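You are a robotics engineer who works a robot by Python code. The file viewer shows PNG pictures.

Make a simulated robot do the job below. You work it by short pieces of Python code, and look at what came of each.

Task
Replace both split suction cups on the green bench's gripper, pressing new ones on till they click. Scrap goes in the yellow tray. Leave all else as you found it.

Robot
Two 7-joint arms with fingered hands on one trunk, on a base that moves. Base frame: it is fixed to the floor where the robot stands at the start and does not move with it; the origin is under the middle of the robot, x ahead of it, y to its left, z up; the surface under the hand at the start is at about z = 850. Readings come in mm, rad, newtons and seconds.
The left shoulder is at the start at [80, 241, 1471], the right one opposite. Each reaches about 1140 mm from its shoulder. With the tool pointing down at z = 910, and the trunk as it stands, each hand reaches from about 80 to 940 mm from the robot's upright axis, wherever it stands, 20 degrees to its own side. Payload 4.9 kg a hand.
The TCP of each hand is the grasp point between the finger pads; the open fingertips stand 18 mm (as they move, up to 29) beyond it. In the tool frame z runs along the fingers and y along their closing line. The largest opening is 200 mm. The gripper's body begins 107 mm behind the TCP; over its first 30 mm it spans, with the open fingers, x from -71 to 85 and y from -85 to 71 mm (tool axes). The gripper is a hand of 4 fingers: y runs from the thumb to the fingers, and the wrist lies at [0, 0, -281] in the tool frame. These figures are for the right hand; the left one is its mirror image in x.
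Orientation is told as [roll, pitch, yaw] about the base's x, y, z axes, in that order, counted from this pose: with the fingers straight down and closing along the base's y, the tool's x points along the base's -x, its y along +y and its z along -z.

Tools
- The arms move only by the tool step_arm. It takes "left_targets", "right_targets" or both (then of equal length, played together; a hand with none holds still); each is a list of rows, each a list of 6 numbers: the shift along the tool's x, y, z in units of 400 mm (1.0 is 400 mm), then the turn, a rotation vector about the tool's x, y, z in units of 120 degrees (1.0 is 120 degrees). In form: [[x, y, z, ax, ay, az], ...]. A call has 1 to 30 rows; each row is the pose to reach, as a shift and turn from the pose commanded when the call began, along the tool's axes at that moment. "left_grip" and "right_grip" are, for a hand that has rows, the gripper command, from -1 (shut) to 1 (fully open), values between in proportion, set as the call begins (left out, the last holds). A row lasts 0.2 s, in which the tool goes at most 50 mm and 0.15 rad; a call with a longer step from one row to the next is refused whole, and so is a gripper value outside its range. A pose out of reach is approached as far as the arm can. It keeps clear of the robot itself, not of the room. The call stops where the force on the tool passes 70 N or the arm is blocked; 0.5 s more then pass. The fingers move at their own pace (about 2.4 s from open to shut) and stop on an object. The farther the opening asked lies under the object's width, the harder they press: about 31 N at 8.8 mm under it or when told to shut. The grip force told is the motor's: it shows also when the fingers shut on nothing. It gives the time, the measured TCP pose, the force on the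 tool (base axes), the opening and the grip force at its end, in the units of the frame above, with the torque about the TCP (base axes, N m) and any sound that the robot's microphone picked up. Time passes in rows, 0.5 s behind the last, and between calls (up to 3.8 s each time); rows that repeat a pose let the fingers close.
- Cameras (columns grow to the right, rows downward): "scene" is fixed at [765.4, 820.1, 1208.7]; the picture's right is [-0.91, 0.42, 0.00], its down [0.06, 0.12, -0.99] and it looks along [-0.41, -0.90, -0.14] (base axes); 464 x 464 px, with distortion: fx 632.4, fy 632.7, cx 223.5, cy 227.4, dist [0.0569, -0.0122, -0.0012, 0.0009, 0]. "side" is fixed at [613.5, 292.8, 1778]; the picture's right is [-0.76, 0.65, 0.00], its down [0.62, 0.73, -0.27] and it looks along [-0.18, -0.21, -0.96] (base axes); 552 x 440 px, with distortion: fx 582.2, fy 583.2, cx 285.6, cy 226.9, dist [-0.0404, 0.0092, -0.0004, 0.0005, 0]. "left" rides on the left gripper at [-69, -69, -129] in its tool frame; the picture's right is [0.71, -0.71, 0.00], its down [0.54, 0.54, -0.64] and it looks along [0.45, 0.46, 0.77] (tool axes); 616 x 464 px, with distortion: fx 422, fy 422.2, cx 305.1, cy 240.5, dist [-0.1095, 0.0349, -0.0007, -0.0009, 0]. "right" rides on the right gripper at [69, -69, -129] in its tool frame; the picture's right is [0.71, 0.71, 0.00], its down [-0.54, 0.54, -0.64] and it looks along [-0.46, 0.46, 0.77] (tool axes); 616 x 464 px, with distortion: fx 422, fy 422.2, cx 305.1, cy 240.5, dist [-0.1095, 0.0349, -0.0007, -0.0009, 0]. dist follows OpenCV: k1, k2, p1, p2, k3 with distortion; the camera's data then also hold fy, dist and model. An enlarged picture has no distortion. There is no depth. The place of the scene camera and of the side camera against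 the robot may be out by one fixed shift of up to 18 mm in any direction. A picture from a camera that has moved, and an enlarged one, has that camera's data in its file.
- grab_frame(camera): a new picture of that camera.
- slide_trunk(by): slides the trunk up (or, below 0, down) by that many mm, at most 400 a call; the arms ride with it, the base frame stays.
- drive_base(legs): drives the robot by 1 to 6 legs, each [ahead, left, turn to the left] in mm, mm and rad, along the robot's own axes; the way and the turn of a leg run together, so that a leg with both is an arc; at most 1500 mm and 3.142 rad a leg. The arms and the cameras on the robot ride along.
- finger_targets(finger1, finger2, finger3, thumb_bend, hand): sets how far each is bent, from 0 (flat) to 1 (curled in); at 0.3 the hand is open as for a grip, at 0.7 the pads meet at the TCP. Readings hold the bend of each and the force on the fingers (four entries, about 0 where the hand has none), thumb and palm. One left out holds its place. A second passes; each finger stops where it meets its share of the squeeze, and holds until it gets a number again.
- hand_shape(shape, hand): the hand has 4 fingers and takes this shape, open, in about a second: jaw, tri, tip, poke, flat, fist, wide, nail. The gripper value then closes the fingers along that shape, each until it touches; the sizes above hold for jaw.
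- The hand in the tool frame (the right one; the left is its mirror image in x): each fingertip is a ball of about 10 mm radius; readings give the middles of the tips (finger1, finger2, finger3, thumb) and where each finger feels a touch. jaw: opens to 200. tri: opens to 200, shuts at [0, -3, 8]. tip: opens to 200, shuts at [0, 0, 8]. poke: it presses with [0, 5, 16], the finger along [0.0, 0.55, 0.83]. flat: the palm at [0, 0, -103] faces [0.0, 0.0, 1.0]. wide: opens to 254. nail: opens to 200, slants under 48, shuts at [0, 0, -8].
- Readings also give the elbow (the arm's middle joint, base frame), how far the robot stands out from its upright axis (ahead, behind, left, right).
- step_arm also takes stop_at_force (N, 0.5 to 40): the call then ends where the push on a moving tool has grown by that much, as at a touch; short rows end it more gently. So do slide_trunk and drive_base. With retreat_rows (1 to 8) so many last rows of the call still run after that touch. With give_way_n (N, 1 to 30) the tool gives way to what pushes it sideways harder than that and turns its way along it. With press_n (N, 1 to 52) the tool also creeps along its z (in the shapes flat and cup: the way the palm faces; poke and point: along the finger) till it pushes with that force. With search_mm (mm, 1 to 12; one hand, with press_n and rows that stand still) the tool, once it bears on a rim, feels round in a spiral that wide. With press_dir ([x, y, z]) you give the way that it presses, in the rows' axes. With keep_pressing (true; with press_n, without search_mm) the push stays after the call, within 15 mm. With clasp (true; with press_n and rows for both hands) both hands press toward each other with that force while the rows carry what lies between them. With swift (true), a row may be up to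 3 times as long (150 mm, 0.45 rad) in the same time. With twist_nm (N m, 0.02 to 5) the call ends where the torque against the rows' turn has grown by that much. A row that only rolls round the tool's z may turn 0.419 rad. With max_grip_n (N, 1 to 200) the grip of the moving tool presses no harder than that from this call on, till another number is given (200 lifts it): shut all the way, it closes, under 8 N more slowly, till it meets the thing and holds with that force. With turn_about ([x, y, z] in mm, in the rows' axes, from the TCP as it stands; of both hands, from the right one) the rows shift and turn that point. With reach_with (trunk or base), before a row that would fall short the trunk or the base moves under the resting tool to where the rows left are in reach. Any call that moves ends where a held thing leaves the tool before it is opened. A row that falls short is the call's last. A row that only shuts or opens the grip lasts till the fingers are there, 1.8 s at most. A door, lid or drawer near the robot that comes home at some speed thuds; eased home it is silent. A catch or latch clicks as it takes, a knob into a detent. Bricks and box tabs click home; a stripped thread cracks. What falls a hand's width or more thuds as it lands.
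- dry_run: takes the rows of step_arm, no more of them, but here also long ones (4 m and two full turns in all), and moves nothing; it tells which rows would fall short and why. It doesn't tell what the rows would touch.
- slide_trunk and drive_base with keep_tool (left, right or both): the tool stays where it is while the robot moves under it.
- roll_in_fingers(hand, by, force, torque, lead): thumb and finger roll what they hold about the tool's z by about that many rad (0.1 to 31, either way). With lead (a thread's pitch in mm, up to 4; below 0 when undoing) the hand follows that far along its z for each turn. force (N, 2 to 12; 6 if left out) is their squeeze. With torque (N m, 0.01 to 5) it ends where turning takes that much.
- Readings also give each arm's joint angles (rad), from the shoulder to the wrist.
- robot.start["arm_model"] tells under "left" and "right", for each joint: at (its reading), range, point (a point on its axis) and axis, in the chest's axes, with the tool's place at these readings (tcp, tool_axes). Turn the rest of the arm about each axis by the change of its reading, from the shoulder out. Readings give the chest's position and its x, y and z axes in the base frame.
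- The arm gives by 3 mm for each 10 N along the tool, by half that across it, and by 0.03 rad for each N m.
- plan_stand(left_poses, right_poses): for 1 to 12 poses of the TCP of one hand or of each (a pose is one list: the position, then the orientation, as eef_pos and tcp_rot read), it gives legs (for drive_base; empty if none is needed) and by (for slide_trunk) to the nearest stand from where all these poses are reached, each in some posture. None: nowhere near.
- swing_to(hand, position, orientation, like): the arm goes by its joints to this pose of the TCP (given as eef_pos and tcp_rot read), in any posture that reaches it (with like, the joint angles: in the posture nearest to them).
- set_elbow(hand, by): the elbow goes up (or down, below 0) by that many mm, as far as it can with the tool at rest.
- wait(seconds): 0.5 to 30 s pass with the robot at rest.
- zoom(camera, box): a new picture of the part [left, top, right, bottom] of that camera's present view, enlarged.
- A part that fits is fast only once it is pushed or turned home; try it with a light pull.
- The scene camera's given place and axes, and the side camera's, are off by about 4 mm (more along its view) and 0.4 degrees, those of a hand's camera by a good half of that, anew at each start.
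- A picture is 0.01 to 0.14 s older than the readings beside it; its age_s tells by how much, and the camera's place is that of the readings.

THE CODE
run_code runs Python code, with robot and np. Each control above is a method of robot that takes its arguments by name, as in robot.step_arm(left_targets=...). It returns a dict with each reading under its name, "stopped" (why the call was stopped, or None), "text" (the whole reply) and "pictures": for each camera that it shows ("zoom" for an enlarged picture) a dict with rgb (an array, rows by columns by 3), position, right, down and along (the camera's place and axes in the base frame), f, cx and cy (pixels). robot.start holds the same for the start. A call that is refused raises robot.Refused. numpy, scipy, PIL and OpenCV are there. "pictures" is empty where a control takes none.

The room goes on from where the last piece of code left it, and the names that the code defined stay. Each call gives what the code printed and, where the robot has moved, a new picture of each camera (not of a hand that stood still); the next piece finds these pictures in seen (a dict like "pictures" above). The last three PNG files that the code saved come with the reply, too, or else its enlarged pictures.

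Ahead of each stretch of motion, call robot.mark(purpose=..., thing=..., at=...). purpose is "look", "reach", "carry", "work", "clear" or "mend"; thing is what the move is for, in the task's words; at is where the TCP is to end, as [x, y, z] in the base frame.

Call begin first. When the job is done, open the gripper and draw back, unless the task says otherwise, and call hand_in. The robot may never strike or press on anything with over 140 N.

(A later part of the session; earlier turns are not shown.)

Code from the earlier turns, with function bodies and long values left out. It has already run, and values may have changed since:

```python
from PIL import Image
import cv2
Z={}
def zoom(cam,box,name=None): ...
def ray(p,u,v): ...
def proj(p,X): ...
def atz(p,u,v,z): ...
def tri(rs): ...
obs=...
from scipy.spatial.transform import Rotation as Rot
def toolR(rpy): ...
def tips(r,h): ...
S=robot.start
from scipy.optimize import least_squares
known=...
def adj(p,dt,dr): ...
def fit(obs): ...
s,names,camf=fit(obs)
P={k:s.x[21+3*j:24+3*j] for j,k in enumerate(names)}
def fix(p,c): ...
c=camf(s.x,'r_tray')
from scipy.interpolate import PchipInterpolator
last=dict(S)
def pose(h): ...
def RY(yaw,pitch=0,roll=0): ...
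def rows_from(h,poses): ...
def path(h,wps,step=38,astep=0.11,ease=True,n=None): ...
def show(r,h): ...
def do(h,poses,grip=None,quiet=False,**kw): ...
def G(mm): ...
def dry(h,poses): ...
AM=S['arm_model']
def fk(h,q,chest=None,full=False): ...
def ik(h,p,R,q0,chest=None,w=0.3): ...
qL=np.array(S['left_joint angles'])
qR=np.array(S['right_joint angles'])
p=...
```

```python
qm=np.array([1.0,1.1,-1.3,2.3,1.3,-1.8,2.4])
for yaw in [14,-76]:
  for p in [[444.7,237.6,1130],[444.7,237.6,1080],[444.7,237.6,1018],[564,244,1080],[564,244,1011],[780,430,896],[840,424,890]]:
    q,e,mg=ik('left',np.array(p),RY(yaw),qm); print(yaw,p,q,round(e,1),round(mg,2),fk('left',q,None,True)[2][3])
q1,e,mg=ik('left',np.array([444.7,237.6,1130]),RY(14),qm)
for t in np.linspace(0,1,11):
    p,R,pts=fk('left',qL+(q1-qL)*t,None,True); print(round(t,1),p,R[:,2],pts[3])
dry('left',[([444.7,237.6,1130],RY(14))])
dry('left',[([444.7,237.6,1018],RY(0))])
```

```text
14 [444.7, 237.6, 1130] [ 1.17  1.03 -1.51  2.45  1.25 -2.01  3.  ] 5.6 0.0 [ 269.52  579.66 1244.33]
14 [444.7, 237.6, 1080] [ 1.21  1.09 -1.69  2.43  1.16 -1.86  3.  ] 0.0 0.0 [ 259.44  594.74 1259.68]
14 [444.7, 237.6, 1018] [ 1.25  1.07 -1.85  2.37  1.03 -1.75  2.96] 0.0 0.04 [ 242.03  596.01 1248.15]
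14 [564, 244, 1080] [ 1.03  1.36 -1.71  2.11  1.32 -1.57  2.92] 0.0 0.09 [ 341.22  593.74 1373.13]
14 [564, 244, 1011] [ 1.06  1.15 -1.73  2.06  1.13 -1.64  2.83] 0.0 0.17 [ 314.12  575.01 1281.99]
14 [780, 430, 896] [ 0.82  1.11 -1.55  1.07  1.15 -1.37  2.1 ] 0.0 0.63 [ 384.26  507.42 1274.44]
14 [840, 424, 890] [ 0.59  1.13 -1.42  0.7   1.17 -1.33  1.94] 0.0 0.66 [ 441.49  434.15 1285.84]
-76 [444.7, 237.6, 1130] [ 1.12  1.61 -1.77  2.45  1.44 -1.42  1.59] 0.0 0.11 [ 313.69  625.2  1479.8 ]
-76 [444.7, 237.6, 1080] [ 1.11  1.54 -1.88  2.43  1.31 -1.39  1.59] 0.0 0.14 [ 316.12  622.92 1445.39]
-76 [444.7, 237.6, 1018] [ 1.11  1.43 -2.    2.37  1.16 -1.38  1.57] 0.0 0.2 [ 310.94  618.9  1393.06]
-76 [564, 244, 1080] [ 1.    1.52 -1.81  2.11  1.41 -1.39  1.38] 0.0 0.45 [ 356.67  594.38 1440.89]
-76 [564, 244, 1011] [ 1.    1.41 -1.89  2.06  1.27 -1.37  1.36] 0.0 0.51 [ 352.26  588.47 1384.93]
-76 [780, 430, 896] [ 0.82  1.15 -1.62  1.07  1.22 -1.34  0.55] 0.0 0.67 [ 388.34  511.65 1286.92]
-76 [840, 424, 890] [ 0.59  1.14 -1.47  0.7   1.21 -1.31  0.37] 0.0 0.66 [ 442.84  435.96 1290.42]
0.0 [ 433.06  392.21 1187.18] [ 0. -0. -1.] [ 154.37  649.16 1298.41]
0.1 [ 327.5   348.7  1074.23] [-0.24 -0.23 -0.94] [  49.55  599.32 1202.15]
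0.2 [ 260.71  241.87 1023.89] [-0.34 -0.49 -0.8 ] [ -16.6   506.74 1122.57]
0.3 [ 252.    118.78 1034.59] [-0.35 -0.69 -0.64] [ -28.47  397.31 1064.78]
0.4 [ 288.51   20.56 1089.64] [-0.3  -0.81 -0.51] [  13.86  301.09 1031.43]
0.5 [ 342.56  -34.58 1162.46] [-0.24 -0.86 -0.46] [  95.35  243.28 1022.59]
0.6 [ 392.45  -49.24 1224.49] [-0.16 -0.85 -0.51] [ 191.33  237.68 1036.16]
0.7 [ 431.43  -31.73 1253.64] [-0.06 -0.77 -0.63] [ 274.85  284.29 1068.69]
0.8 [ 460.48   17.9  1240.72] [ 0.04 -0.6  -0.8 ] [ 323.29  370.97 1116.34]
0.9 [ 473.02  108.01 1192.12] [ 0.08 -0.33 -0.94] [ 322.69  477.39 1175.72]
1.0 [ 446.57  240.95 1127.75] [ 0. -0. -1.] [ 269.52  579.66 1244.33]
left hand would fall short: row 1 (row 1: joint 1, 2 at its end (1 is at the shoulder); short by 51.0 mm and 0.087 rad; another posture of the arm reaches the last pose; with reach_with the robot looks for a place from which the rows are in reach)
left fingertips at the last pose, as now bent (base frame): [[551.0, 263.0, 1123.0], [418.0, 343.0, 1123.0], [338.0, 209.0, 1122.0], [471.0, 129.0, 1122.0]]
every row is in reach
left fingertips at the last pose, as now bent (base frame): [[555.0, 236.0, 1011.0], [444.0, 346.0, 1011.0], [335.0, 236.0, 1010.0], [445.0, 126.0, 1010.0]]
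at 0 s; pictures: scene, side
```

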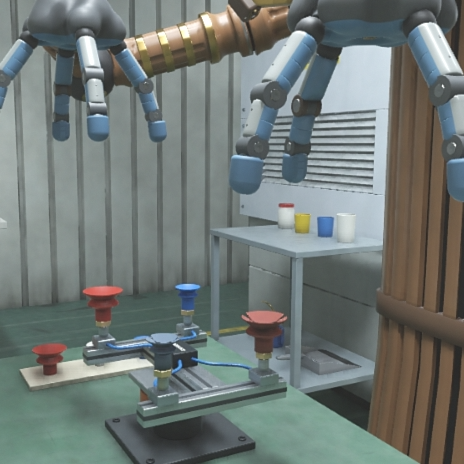

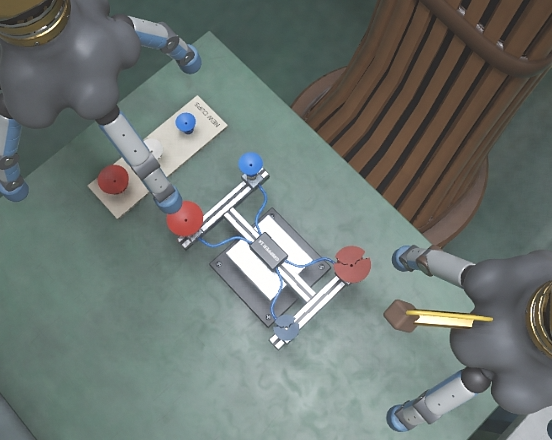

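```python
yw=np.radians(-42)
poses=[[444.7,237.6,1018,0,0,yw],[444.7,237.6,1100,0,0,yw],[564,244,1011,0,0,yw],[617,-122,898,0,0,yw],[466,-131,890,0,0,yw],[466,-131,1100,0,0,yw],[775,433,896,0,0,0],[830,424,890,0,0,0]]
print(robot.plan_stand(right_poses=poses)['text'])
p=S['pictures']['left']
for nm,uv,z in [('fence post',(398,357),0),('fence',(550,293),0),('cabinet',(355,379),0),('line',(578,185),0),('line',(230,410),0),('base',(465,75),150),('base',(500,104),150),('base',(535,110),150),('greycorner',(308,221),750),('greycorner',(308,221),850)]:
    print(nm,atz(p,*uv,z))
im=p['rgb'].copy()
im=cv2.resize(im,None,fx=1.6,fy=1.6)
for dy,col in [(0,(255,255,255)),(300,(255,0,0))]:
    a=np.linspace(0,2*np.pi,120); X=np.c_[300*np.cos(a),dy+330*np.sin(a),0*a]
    for u,v in proj(p,X)*1.6:
        if abs(u)<3000 and abs(v)<3000: cv2.circle(im,(int(u),int(v)),2,col,-1)
Image.fromarray(im).save('floor.png')
for dy in [250,300,350]:
  for dz in [0,-100]:
    ch=np.array(S['chest position'])+[0,dy,dz]; out=[]
    for pp in poses:
        q,e,mg=ik('right',np.array(pp[:3]),toolR(pp[3:]),qR,ch); out.append((round(e),round(mg,2),round(q[3],2)))
    print(dy,dz,[tuple(map(float,o)) for o in out])
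```

```text
legs: [[0.0, 225.0, 0.0], [0.0, 0.0, 0.524]]
by: -300.0
fence post [-1213.31  1332.12     0.  ]
fence [-1332.14   513.13     0.  ]
cabinet [-1212.17  1636.6      0.  ]
line [-820.45  170.97    0.  ]
line [-931.96 2434.77    0.  ]
base [-76.86 277.07 150.  ]
base [-221.91  247.11  150.  ]
base [-312.47  177.98  150.  ]
greycorner [197.73 626.26 750.  ]
greycorner [252.53 572.9  850.  ]
250 0 [(0.0, 0.36, 2.21), (0.0, 0.29, 2.27), (0.0, 0.63, 1.91), (0.0, 0.65, 1.72), (0.0, 0.43, 2.08), (0.0, 0.24, 2.32), (1.0, 0.16, 0.2), (38.0, 0.16, 0.19)]
250 -100 [(0.0, 0.29, 2.28), (0.0, 0.27, 2.3), (0.0, 0.59, 1.98), (0.0, 0.65, 1.85), (0.0, 0.34, 2.22), (0.0, 0.22, 2.35), (0.0, 0.61, 0.7), (13.0, 0.16, 0.19)]
300 0 [(0.0, 0.3, 2.27), (0.0, 0.23, 2.33), (0.0, 0.6, 1.96), (0.0, 0.66, 1.68), (0.0, 0.41, 2.03), (0.0, 0.3, 2.27), (0.0, 0.62, 0.65), (19.0, 0.16, 0.19)]
300 -100 [(0.0, 0.22, 2.34), (0.0, 0.21, 2.36), (0.0, 0.53, 2.03), (0.0, 0.65, 1.81), (0.0, 0.39, 2.17), (0.0, 0.27, 2.3), (0.0, 0.62, 0.89), (0.0, 0.41, 0.45)]
350 0 [(0.0, 0.25, 2.31), (0.0, 0.18, 2.38), (0.0, 0.56, 2.01), (0.0, 0.61, 1.62), (0.0, 0.37, 1.97), (0.0, 0.3, 2.21), (0.0, 0.68, 0.83), (2.0, 0.16, 0.19)]
350 -100 [(0.0, 0.17, 2.39), (0.0, 0.15, 2.41), (0.0, 0.49, 2.08), (0.0, 0.61, 1.75), (0.0, 0.35, 2.11), (0.0, 0.26, 2.23), (0.0, 0.62, 1.03), (0.0, 0.62, 0.7)]
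at 0 s; pictures: scene, side, floor.png
```

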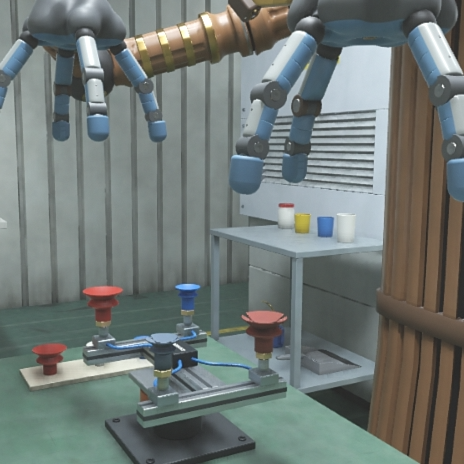

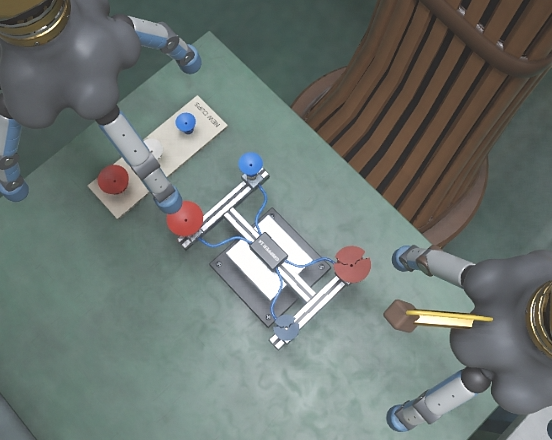

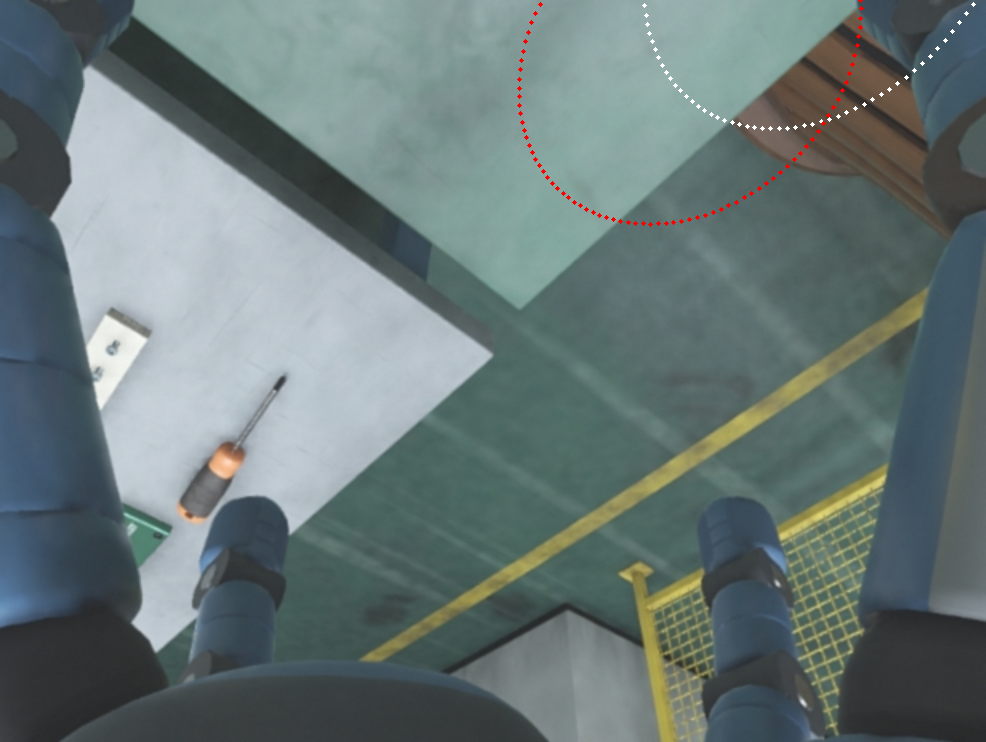

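```python
robot.mark(purpose='reach',thing='split blue suction cup',at=[564,244,1011])
r=robot.drive_base(legs=[[-10,310,0]]); last.update(r); show(r,'right')
if not r['stopped']:
    r=robot.slide_trunk(by=-100); last.update(r); show(r,'right')
print(last['chest position'],last['left_eef_pos'])
```

```text
stopped: None | t 2.9
  eef_pos [578.2, 288.7, 1224.8]
  tcp_rot [-0.004, 0.001, -0.003]
  contact_force [0.2, 0.6, 0.2]
  ft_torque [-0.01, 0.05, 0.01]
  opening 199.9
  finger_force 0.1
  finger forces [0.0, 0.0, 0.0, 0.1, 0.0, 0.1]
  fingertips [[108.3, -0.7, 8.6], [-0.1, 108.8, 8.3], [-109.0, 0.2, 8.3], [0.3, -109.9, 7.9]]
  joint angles [0.449, 1.239, -1.216, 1.963, 1.374, -2.014, -0.161]
  elbow [468.8, -77.8, 1338.0]
  > robot x, y, heading: [-8.3, 316.2, -0.003]
stopped: None | t 4.6
  eef_pos [577.8, 287.1, 1125.5]
  tcp_rot [-0.002, 0.001, -0.003]
  contact_force [0.6, 0.3, -0.3]
  ft_torque [-0.03, -0.02, 0.0]
  opening 199.9
  finger_force 0.1
  finger forces [0.1, 0.0, 0.1, 0.0, 0.0, 0.0]
  fingertips [[108.3, -0.7, 8.6], [-0.1, 108.8, 8.3], [-109.0, 0.2, 8.3], [0.3, -109.9, 7.9]]
  joint angles [0.447, 1.236, -1.215, 1.962, 1.37, -2.016, -0.162]
  elbow [471.4, -79.5, 1237.4]
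  > robot x, y, heading: [-8.3, 316.1, -0.003]
[-4.3, 314.4, 1371.7] [429.0, 706.2, 1086.7]
at 5 s; pictures: scene, right, left, side
```

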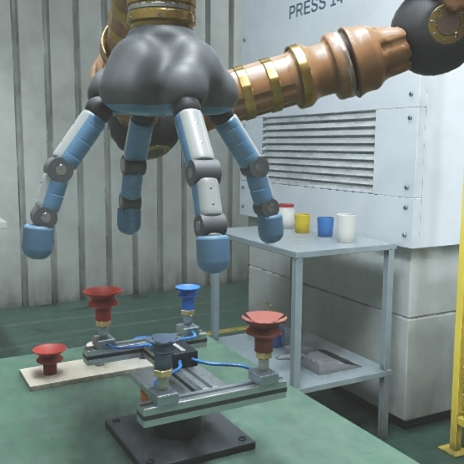

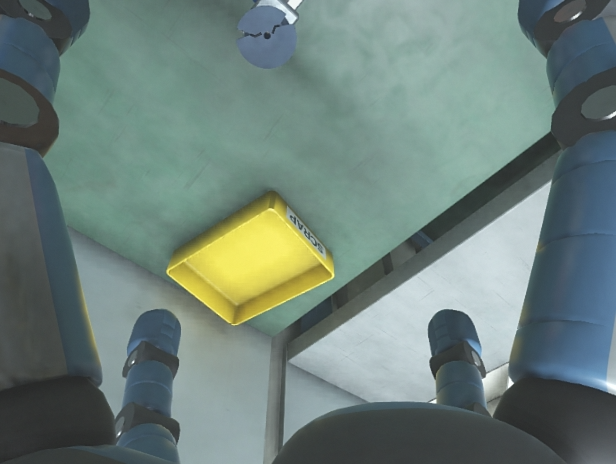

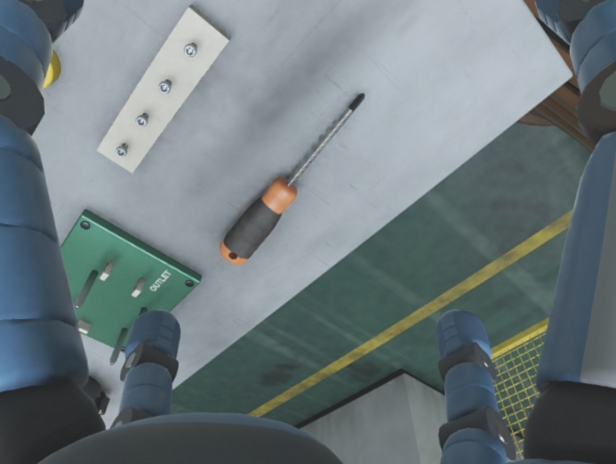

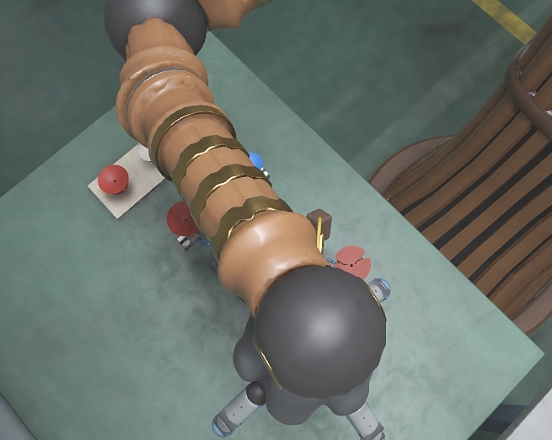

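```python
zoom('right',[215,0,325,82],'r_blue2')
zoom('right',[155,180,355,330],'r_tray2')
print(proj(Z['r_blue2'],[P['oldblue'],P['holeblue']]))
zoom('scene',[10,150,300,300],'s_tips2')
print(proj(fix(Z['s_tips2'],'scene'),tips(last,'right')))
```

```text
[[306.94 190.77]
 [308.05 178.62]]
[[410.52 247.27]
 [319.13 289.96]
 [ 47.02 270.46]
 [189.91 234.01]]
at 5 s; pictures: 037_zoom.png, 038_zoom.png, 039_zoom.png
```

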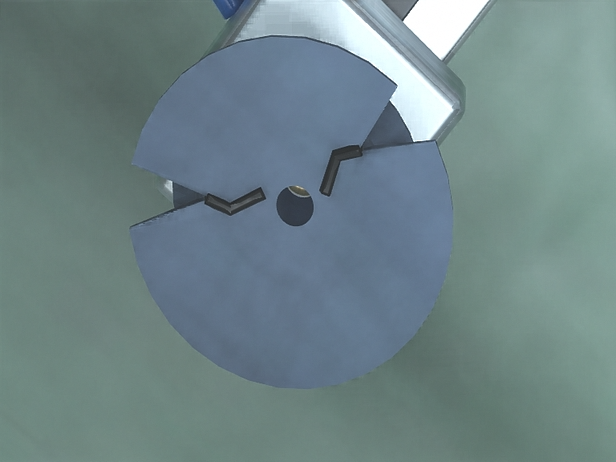

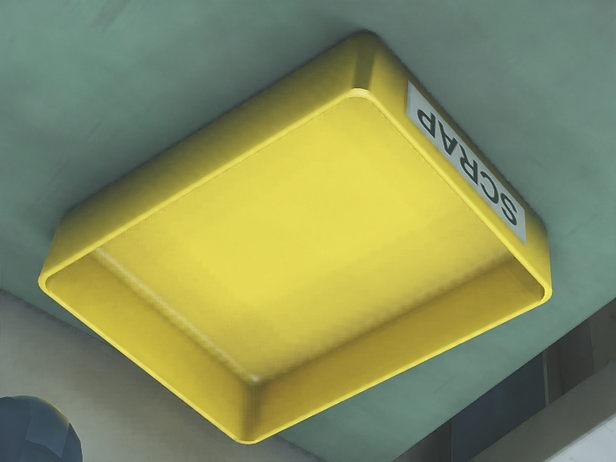

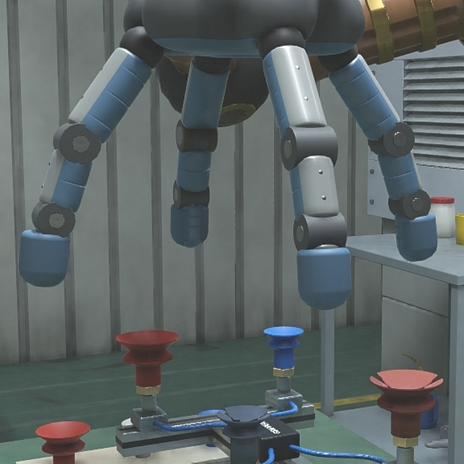

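```python
H='right'
LOG={}
def snap(tag):
    LOG[tag]={k:last[k] for k in last if k.startswith('right_')}
snap('p2')
r=do(H,path(H,[([565,245,1048],RY(16))],step=22),grip=G(66))
```

```text
stopped: None | t 7.0
  eef_pos [562.7, 244.6, 1047.9]
  tcp_rot [-0.004, 0.0, 0.279]
  contact_force [0.5, 0.2, 0.7]
  ft_torque [0.0, 0.0, -0.01]
  opening 69.1
  finger_force 7.4
  finger forces [0.0, 0.0, 0.1, 0.1, 0.0, 0.1]
  fingertips [[35.6, 0.8, 6.0], [0.4, 34.6, 6.2], [-34.9, 0.2, 6.1], [0.3, -44.9, 6.8]]
  joint angles [0.628, 1.368, -1.522, 2.049, 1.408, -1.709, -0.45]
  elbow [446.7, -152.8, 1279.9]
  > right joints allow a turn about the tool's z of: [3.491, -2.443]
  > robot x, y, heading: [-8.3, 316.0, -0.003]
at 7 s; pictures: scene, right, side
```

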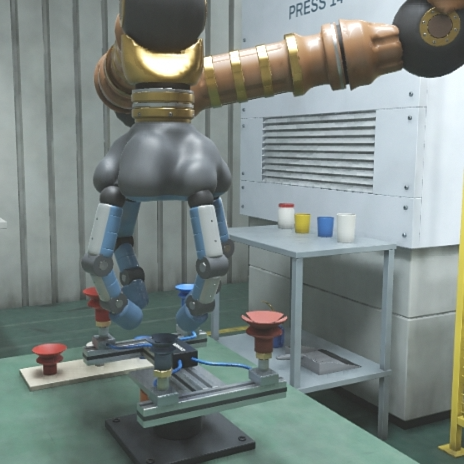

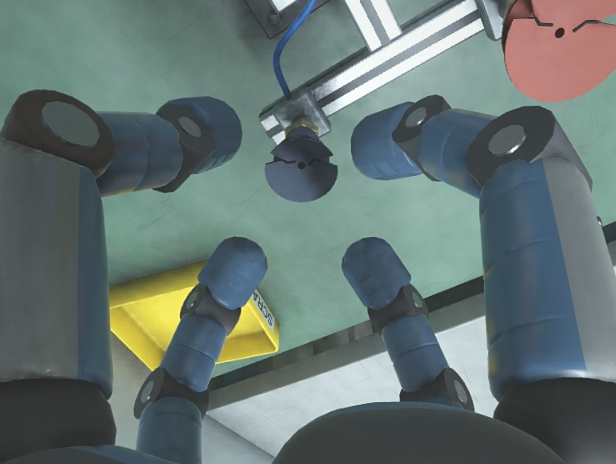

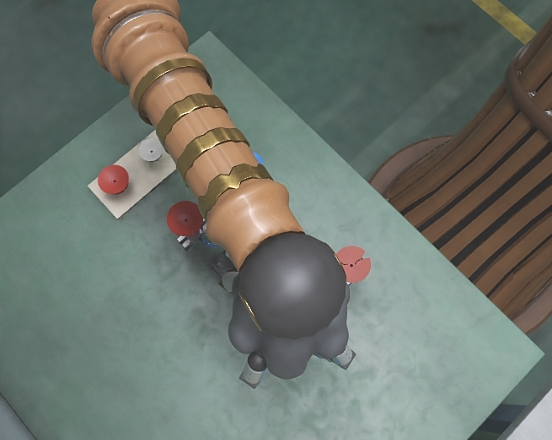

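```python
snap('p3')
zoom('scene',[80,250,230,400],'s_h3')
zoom('right',[250,100,370,210],'r_blue3')
zoom('right',[150,70,460,320],'r_f3')
g=robot.grab_frame(camera='right'); print(g['text'])
print(proj(Z['r_blue3'],[P['oldblue'],P['holeblue']]))
print(proj(Z['r_f3'],tips(last,'right')))
print(proj(fix(Z['s_h3'],'scene'),tips(last,'right')))
```

```text
taken
[[287.13 294.14]
 [285.24 270.18]]
[[444.27 159.14]
 [416.29 341.82]
 [210.72 343.95]
 [150.71 122.59]]
[[347.17 164.97]
 [324.58 204.86]
 [167.21 201.07]
 [182.66 157.83]]
at 7 s; pictures: 042_zoom.png, 043_zoom.png, 044_zoom.png
```

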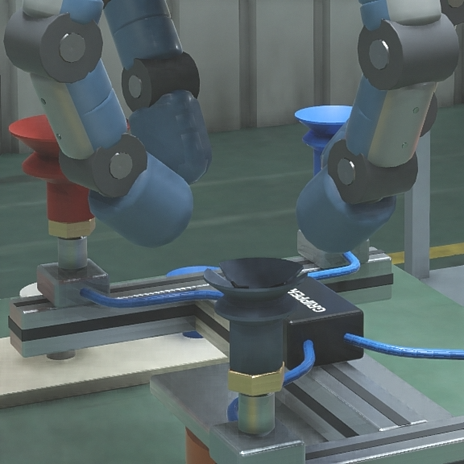

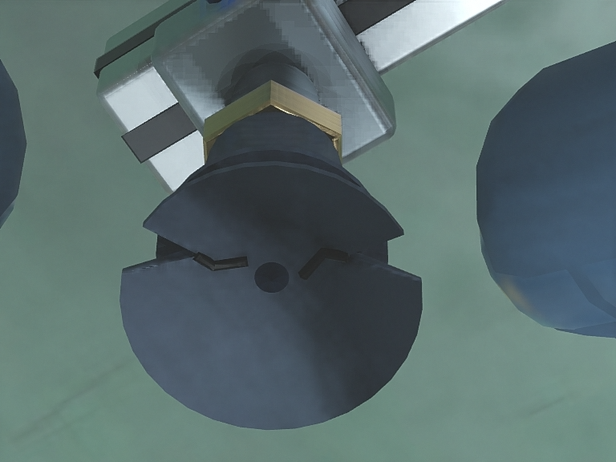

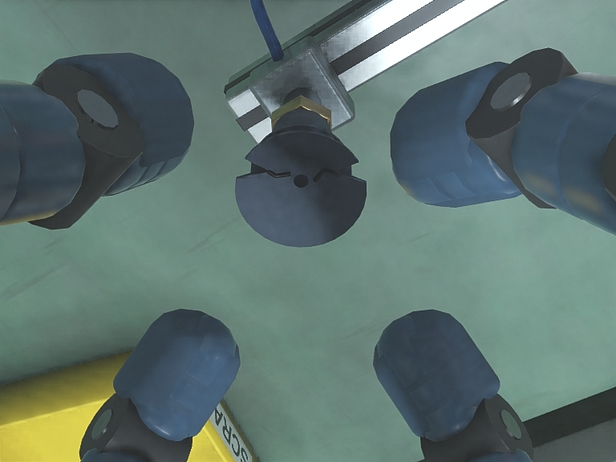

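```python
obs['oldblue']+= [('r_blue3',271,295)]
obs['holeblue']+= [('r_blue2',295,205.5),('r_blue3',271.5,276.5)]
obs['trayA']=[('r_tray',95,260),('r_tray2',36,286)]
obs['trayB']=[('r_tray',380,131),('r_tray2',362,86)]
obs['trayC']=[('r_tray',209,373),('r_tray2',245,447)]
zoom('right',[490,0,616,110],'r_red3')
T2=tips(LOG['p2'],'right');T3=tips(LOG['p3'],'right')
known+=[('s_tips2',417,249,T2[0]),('s_tips2',324.5,289,T2[1]),('s_tips2',45,267,T2[2]),('s_tips2',189,233,T2[3]),
        ('r_f3',416,353,T3[1]),('r_f3',195,351,T3[2]),('r_f3',440,160,T3[0]),('r_f3',143,122,T3[3])]
def fit2(obs,known):
    names=list(obs)
    X0=[tri([ray(Z[n],u,v) for n,u,v in obs[k]])[0] for k in names]
    keys=sorted({tuple(np.round(Z[n]['position'])) for k in names for n,u,v in obs[k] if n[0]=='r'})
    o=21+6*len(keys)
    def cam(x,n):
        p=Z[n] if isinstance(n,str) else n
        i={'s':0,'d':1,'r':2}[n[0]] if isinstance(n,str) else 2
        if i<2: return adj(p,x[3+6*i:6+6*i]+x[:3],x[6+6*i:9+6*i])
        B=np.c_[p['right'],p['down'],p['along']]
        dt=B@x[15:18]; dr=B@x[18:21]
        kk=tuple(np.round(p['position']))
        if kk in keys:
            j=21+6*keys.index(kk); dt=dt+x[j:j+3]; dr=dr+x[j+3:j+6]
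        return adj(p,dt,dr)
    def res(x):
        r=list(x[:3]/10)
        for i,(a,b) in enumerate([(2.5,.004),(2.5,.004),(1.5,.0025)]):
            r+=list(x[3+6*i:6+6*i]/a)+list(x[6+6*i:9+6*i]/b)
        r+=list((x[21:o].reshape(-1,6)/[.5,.5,.5,.0015,.0015,.0015]).ravel())
        for j,k in enumerate(names):
            X=x[o+3*j:o+3+3*j]
            for n,u,v in obs[k]:
                c=cam(x,n); r+=list((proj(c,X)[0]-[u,v])*np.linalg.norm(X-c['position'])/c['f']/(1.5 if k.startswith('tray') else 0.4))
        for n,u,v,X in known:
            c=cam(x,n); r+=list((proj(c,X)[0]-[u,v])*np.linalg.norm(X-c['position'])/c['f']/1.5)
        return np.array(r)
    s=least_squares(res,np.r_[np.zeros(o),np.ravel(X0)],x_scale='jac')
    return s,{k:s.x[o+3*j:o+3+3*j] for j,k in enumerate(names)},cam
s,P2,camf=fit2(obs,known); CX=s.x[:21].copy()
print(CX[:3],CX[3:].reshape(3,6)*[1,1,1,57.3,57.3,57.3],s.cost)
for k in P2: print(k,P2[k])
print(s.fun[-2*len(known):].reshape(-1,2)*1.5)
print(g.keys())
```

```text
[ 2.92  9.24 -5.54] [[-0.19 -0.14  1.07 -0.33  0.35 -0.18]
 [ 0.38  0.72 -1.42  0.2  -0.08 -0.1 ]
 [ 0.93 -0.6  -1.9  -0.01  0.11 -0.13]] 33.45518960622307
oldred [ 445.01  237.43 1018.08]
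oldblue [ 564.22  243.61 1010.49]
goodred [ 575.02   44.47 1018.71]
goodblue [ 455.7    38.08 1011.18]
newred [ 616.61 -122.97  897.87]
boardc1 [ 656.12 -160.23  859.44]
boltA [449.88 194.92 862.29]
boltB [564.83 201.36 862.64]
boltC [570.87  86.14 862.66]
holeblue [ 564.52  243.81 1005.34]
holegoodred [ 575.29   44.92 1010.61]
plateC1 [550.57 192.2  924.28]
plateC2 [464.83 187.29 924.29]
trayA [881.27 349.53 890.21]
trayB [717.17 376.69 888.48]
trayC [902.69 473.19 889.59]
[[-3.49 -0.93]
 [-0.89 -0.81]
 [ 1.15 -1.57]
 [ 1.83  0.05]
 [ 2.37 -0.53]
 [ 1.46  1.41]
 [ 0.86 -2.53]
 [-3.41 -1.39]
 [-1.85  0.15]
 [ 1.47  1.53]
 [ 0.93  0.32]
 [-1.56 -2.25]
 [ 2.67 -1.36]
 [-0.69  0.76]
 [ 0.68  0.99]]
dict_keys(['stopped', 'text', 'taken', 'pictures'])
at 7 s; pictures: 046_zoom.png
```

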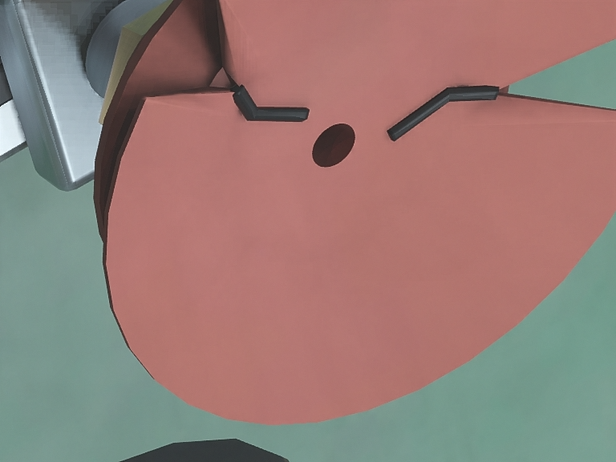

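```python
P.update(P2)
r=do(H,path(H,[([564.3,243.7,1022],RY(16)),([564.3,243.7,998],RY(16))],step=16))
p,R=pose(H)
if not r['stopped'] and np.linalg.norm(p[:2]-[564.3,243.7])<2.5:
    r=do(H,[pose(H)],grip=-1)
snap('p4')
zoom('scene',[100,290,220,410],'s_h4')
zoom('right',[220,150,400,300],'r_h4')
```

```text
stopped: None | t 8.5
  eef_pos [565.7, 242.9, 999.7]
  tcp_rot [0.003, -0.003, 0.277]
  contact_force [-0.2, 0.0, 0.3]
  ft_torque [-0.01, -0.03, 0.04]
  opening 66.6
  finger_force 0.0
  finger forces [0.0, 0.1, 0.0, 0.0, 0.0, 0.0]
  fingertips [[43.3, -0.4, 8.0], [1.1, 42.6, 8.0], [-42.4, 0.3, 7.6], [-0.2, -42.1, 7.5]]
  joint angles [0.644, 1.311, -1.604, 2.028, 1.318, -1.651, -0.478]
  elbow [437.6, -154.9, 1256.7]
  > right joints allow a turn about the tool's z of: [3.491, -2.443]
  > robot x, y, heading: [-8.3, 316.1, -0.003]
stopped: None | t 11.0
  eef_pos [564.7, 243.7, 997.2]
  tcp_rot [0.003, -0.002, 0.28]
  contact_force [-0.1, 0.1, -0.2]
  ft_torque [0.15, 0.07, 0.04]
  opening 13.4
  finger_force 23.7
  finger forces [20.3, 18.9, 19.0, 0.0, 17.5, 0.0]
  fingertips [[14.8, -1.7, 8.2], [0.5, 14.7, 8.8], [-13.9, -0.7, 7.7], [-0.3, -17.1, 7.1]]
  joint angles [0.646, 1.309, -1.606, 2.028, 1.318, -1.649, -0.48]
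  elbow [439.5, -156.5, 1257.9]
  > right joints allow a turn about the tool's z of: [3.491, -2.443]
  > robot x, y, heading: [-8.3, 316.1, -0.003]
at 11 s; pictures: scene, right, side, 049_zoom.png, 050_zoom.png
```

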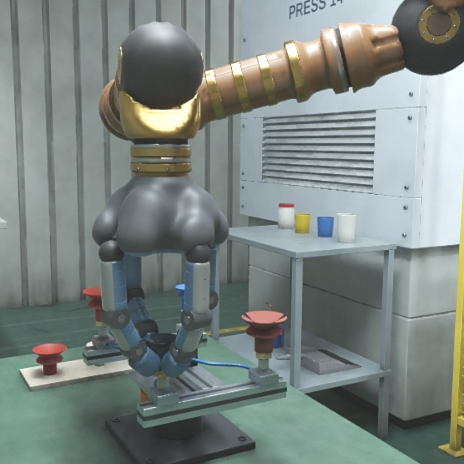

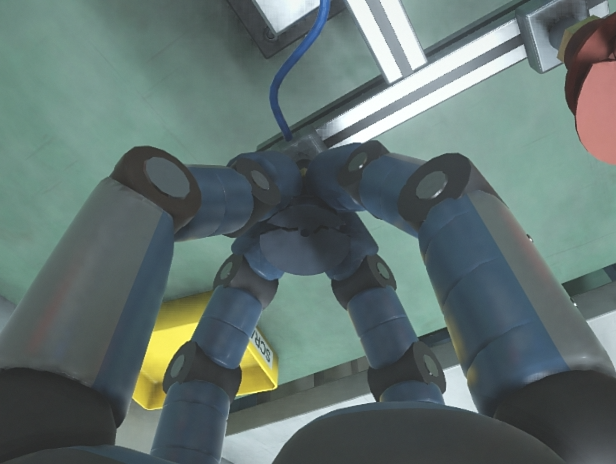

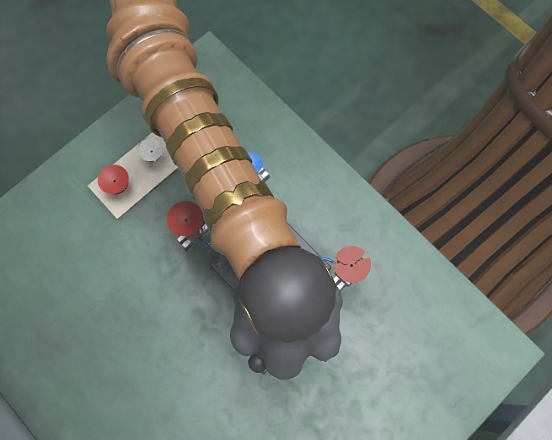

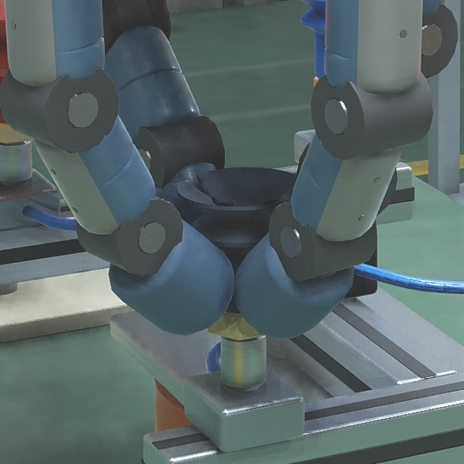

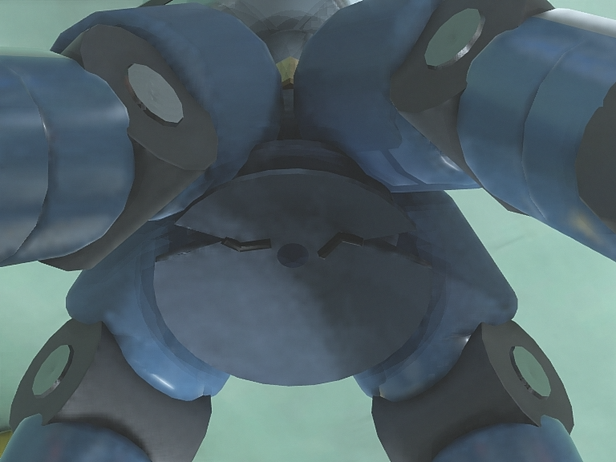

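```python
p,R=pose(H)
robot.mark(purpose='work',thing='split blue suction cup',at=list(p+[0,0,45]))
r=do(H,[(p+[0,0,z],R) for z in [2,5,8,11,14,17,20,24,29,35,41,45]])
snap('p5')
zoom('scene',[110,270,230,410],'s_h5')
zoom('right',[220,70,400,300],'r_h5')
```

```text
stopped: None | t 13.7
  eef_pos [566.1, 243.7, 1043.2]
  tcp_rot [0.001, -0.001, 0.28]
  contact_force [-0.2, -0.3, -0.1]
  ft_torque [-0.01, 0.0, 0.03]
  opening 13.7
  finger_force 21.6
  finger forces [21.8, 20.4, 22.1, 0.1, 19.2, 0.0]
  fingertips [[14.9, -0.1, 7.6], [0.3, 14.4, 8.0], [-14.4, 0.2, 7.7], [0.1, -14.4, 6.8]]
  joint angles [0.634, 1.365, -1.534, 2.042, 1.401, -1.691, -0.461]
  elbow [445.2, -156.2, 1281.3]
  > right joints allow a turn about the tool's z of: [3.491, -2.443]
  > robot x, y, heading: [-8.3, 316.0, -0.003]
  > heard: pop
at 14 s; pictures: scene, right, side, 053_zoom.png, 054_zoom.png
```

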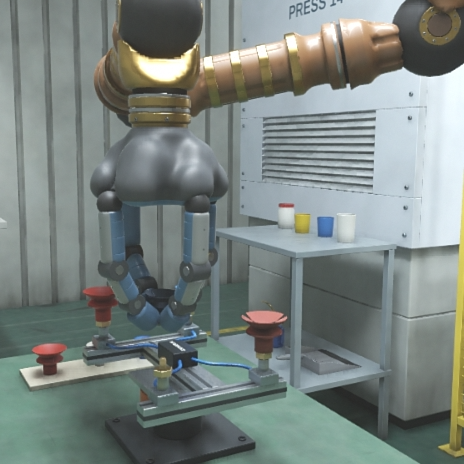

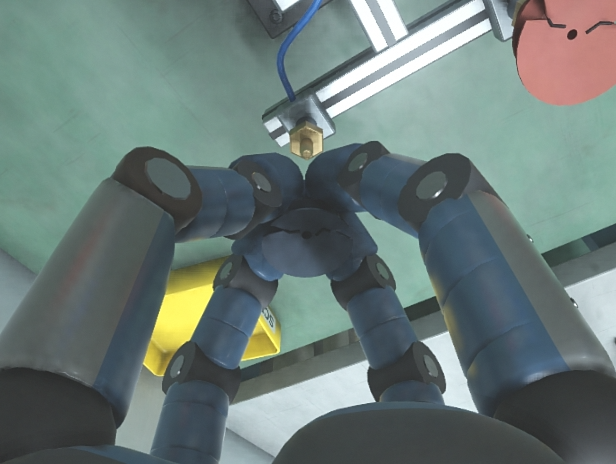

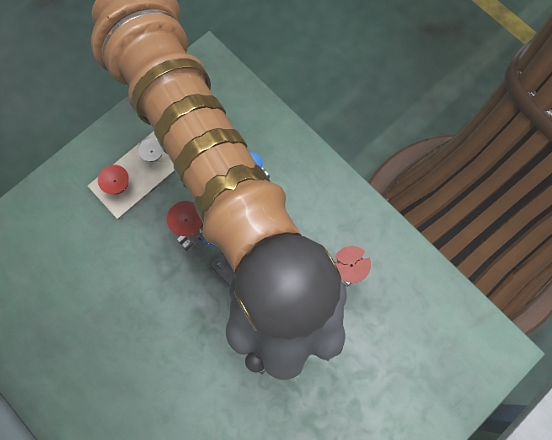

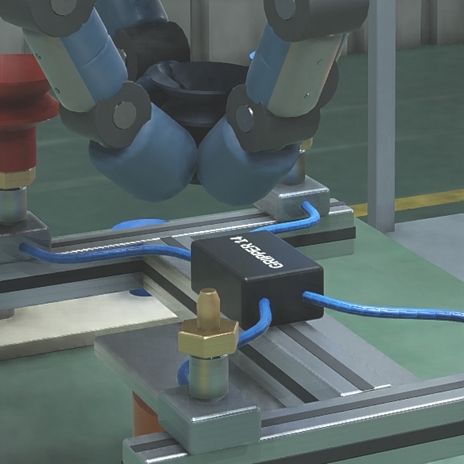

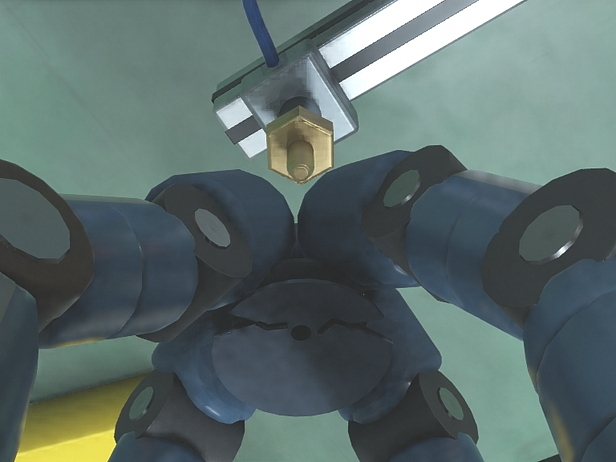

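```python
zoom('right',[275,105,340,170],'r_nip5')
zoom('scene',[135,340,195,400],'s_nip5')
pp=path(H,[([680,322,1035],RY(24)),([826,413,955],RY(36)),([837.6,420.4,888],RY(36))])
dry(H,pp); print(len(pp))
```

```text
every row is in reach
right fingertips at the last pose, as now bent (base frame): [[825.0, 411.0, 881.0], [829.0, 432.0, 881.0], [848.0, 429.0, 882.0], [846.0, 408.0, 882.0]]
13
at 14 s; pictures: scene, side, 056_zoom.png, 057_zoom.png
```

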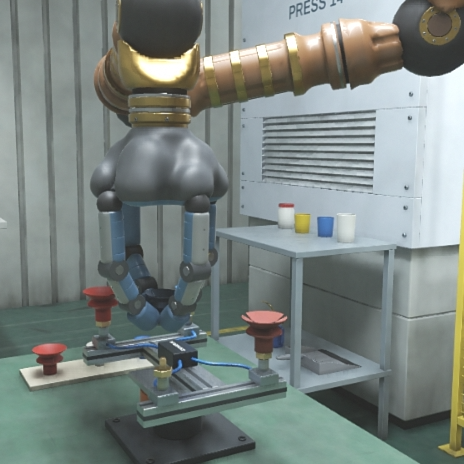

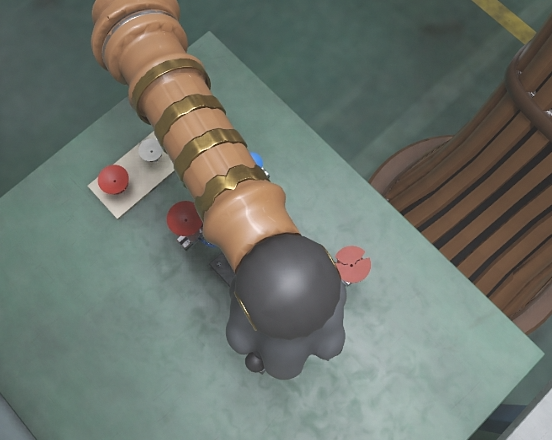

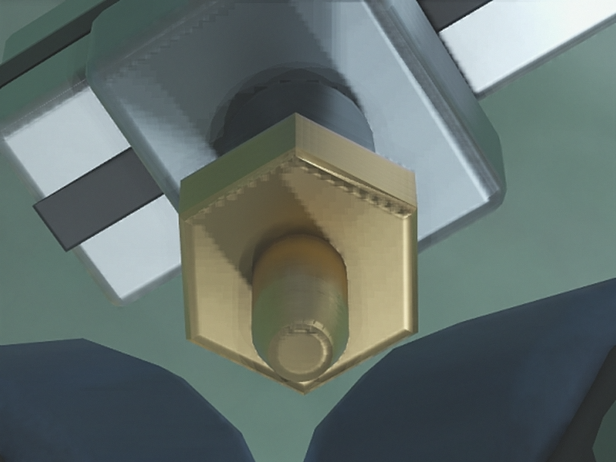

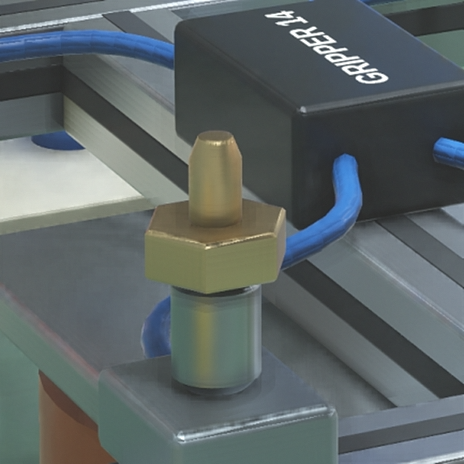

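```python
robot.mark(purpose='carry',thing='split blue suction cup to the yellow tray',at=[837.6,420.4,888])
r=do(H,pp)
snap('p6')
```

```text
stopped: None | t 16.9
  eef_pos [839.8, 421.1, 887.6]
  tcp_rot [0.003, 0.002, 0.623]
  contact_force [0.2, 0.0, -0.5]
  ft_torque [-0.04, -0.03, -0.01]
  opening 13.7
  finger_force 21.2
  finger forces [24.0, 23.7, 24.1, 0.0, 21.9, 0.0]
  fingertips [[14.9, -0.1, 7.6], [0.3, 14.4, 8.0], [-14.4, 0.2, 7.7], [0.1, -14.0, 6.5]]
  joint angles [-0.286, 1.318, -1.445, 0.286, 1.381, -1.361, -1.621]
  elbow [474.3, 232.8, 1263.3]
  > right joints allow a turn about the tool's z of: [4.712, -1.396]
  > robot x, y, heading: [-8.4, 316.1, -0.003]
at 17 s; pictures: scene, right, side
```

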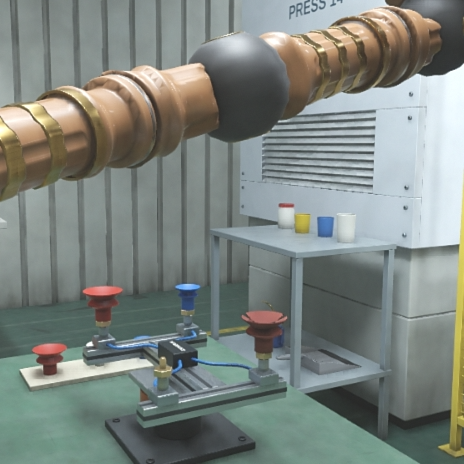

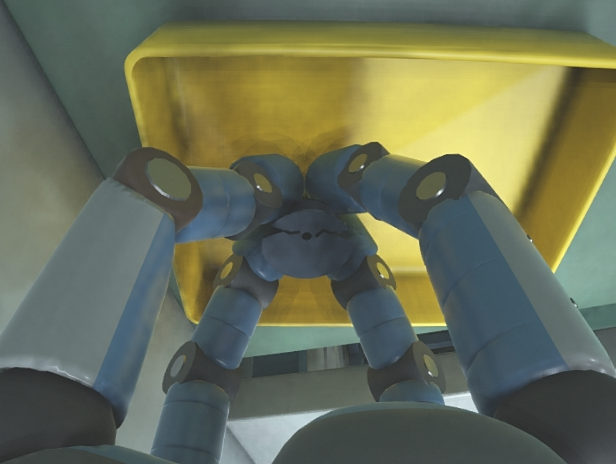

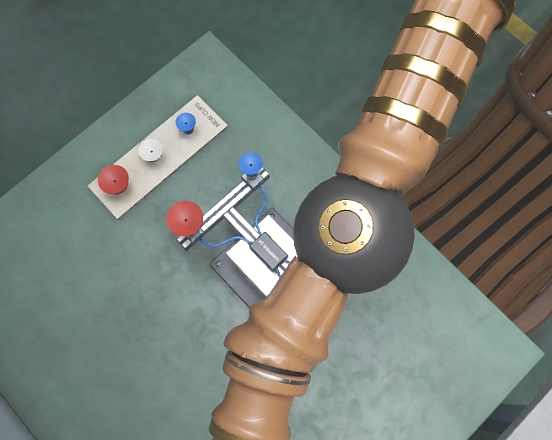

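```python
robot.mark(purpose='clear',thing='split blue suction cup in the yellow tray',at=list(pose(H)[0]))
r=do(H,[pose(H)],grip=G(46))
zoom('side',[80,85,240,225],'d_board')
zoom('side',[150,135,290,260],'d_good2')
```

```text
stopped: None | t 18.5
  eef_pos [839.8, 421.6, 887.6]
  tcp_rot [0.003, 0.002, 0.623]
  contact_force [-0.3, -0.1, 0.2]
  ft_torque [0.02, -0.03, 0.01]
  opening 45.9
  finger_force 0.1
  finger forces [0.0, 0.1, 0.1, 0.1, 0.0, 0.1]
  fingertips [[33.2, 0.3, 8.6], [0.7, 31.9, 8.4], [-33.1, 0.3, 7.8], [0.2, -32.8, 8.3]]
  joint angles [-0.286, 1.318, -1.445, 0.288, 1.381, -1.36, -1.62]
  elbow [474.9, 233.3, 1265.0]
  > right joints allow a turn about the tool's z of: [4.712, -1.396]
  > robot x, y, heading: [-8.3, 316.1, -0.003]
at 18 s; pictures: scene, right, side, 063_zoom.png, 064_zoom.png
```

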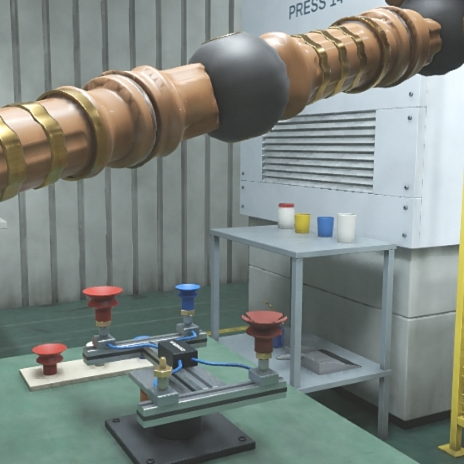

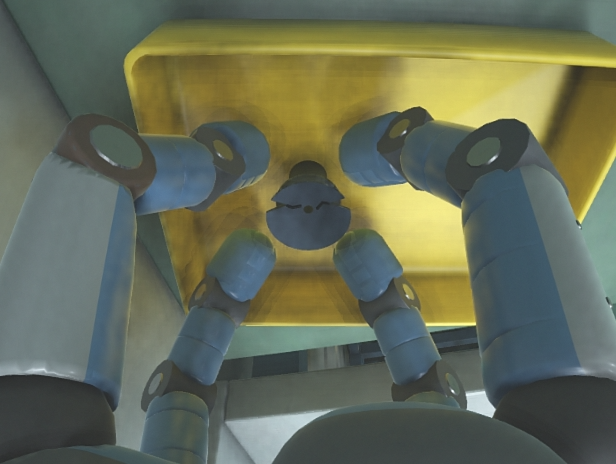

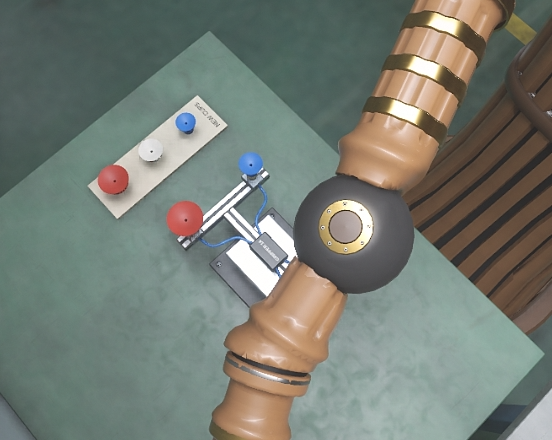

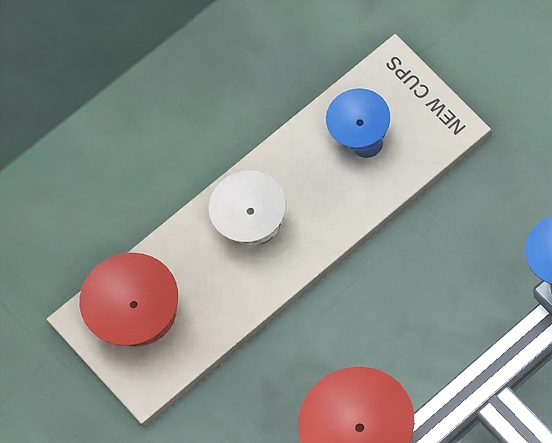

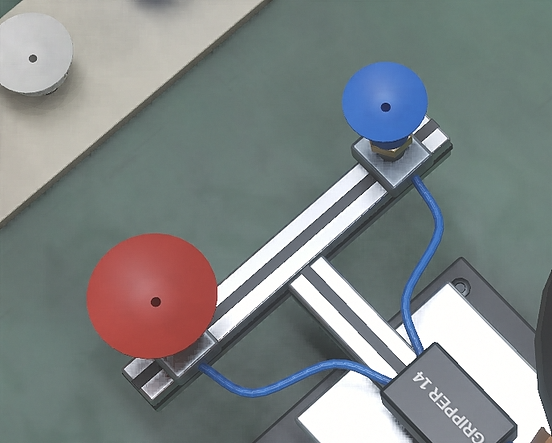

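```python
p,R=pose(H)
robot.mark(purpose='clear',thing='split blue suction cup in the yellow tray',at=[835,419,935])
r=do(H,[(p+[0,0,8],R),(p+[-1,-.5,25],R),(p+[-5,-3,47],R)],quiet=True)
robot.mark(purpose='reach',thing='split red suction cup',at=[445,237.4,997.5])
pp=path(H,[([720,355,1030],RY(28)),([520,262,1072],RY(17)),([445,237.4,1056],RY(16))])
r=do(H,pp,grip=G(78))
snap('p7')
zoom('right',[235,110,385,230],'r_red7')
print(proj(camf(s.x,Z['r_red7']),[P['oldred']]))
```

```text
stopped: None | t 24.1
  eef_pos [446.0, 235.6, 1055.1]
  tcp_rot [0.004, 0.003, 0.287]
  contact_force [-0.4, 0.6, 0.2]
  ft_torque [-0.02, -0.01, -0.01]
  opening 77.0
  finger_force 0.0
  finger forces [0.0, 0.0, 0.0, 0.1, 0.0, 0.0]
  fingertips [[49.0, -0.4, 8.9], [-0.3, 47.9, 8.0], [-47.7, -0.4, 8.1], [0.1, -49.3, 8.2]]
  joint angles [0.693, 1.417, -1.581, 2.358, 1.454, -1.669, -0.201]
  elbow [433.9, -180.5, 1296.2]
  > right joints allow a turn about the tool's z of: [3.142, -2.793]
  > robot x, y, heading: [-8.3, 316.0, -0.003]
[[284.27 256.51]]
at 24 s; pictures: scene, right, side, 068_zoom.png
```

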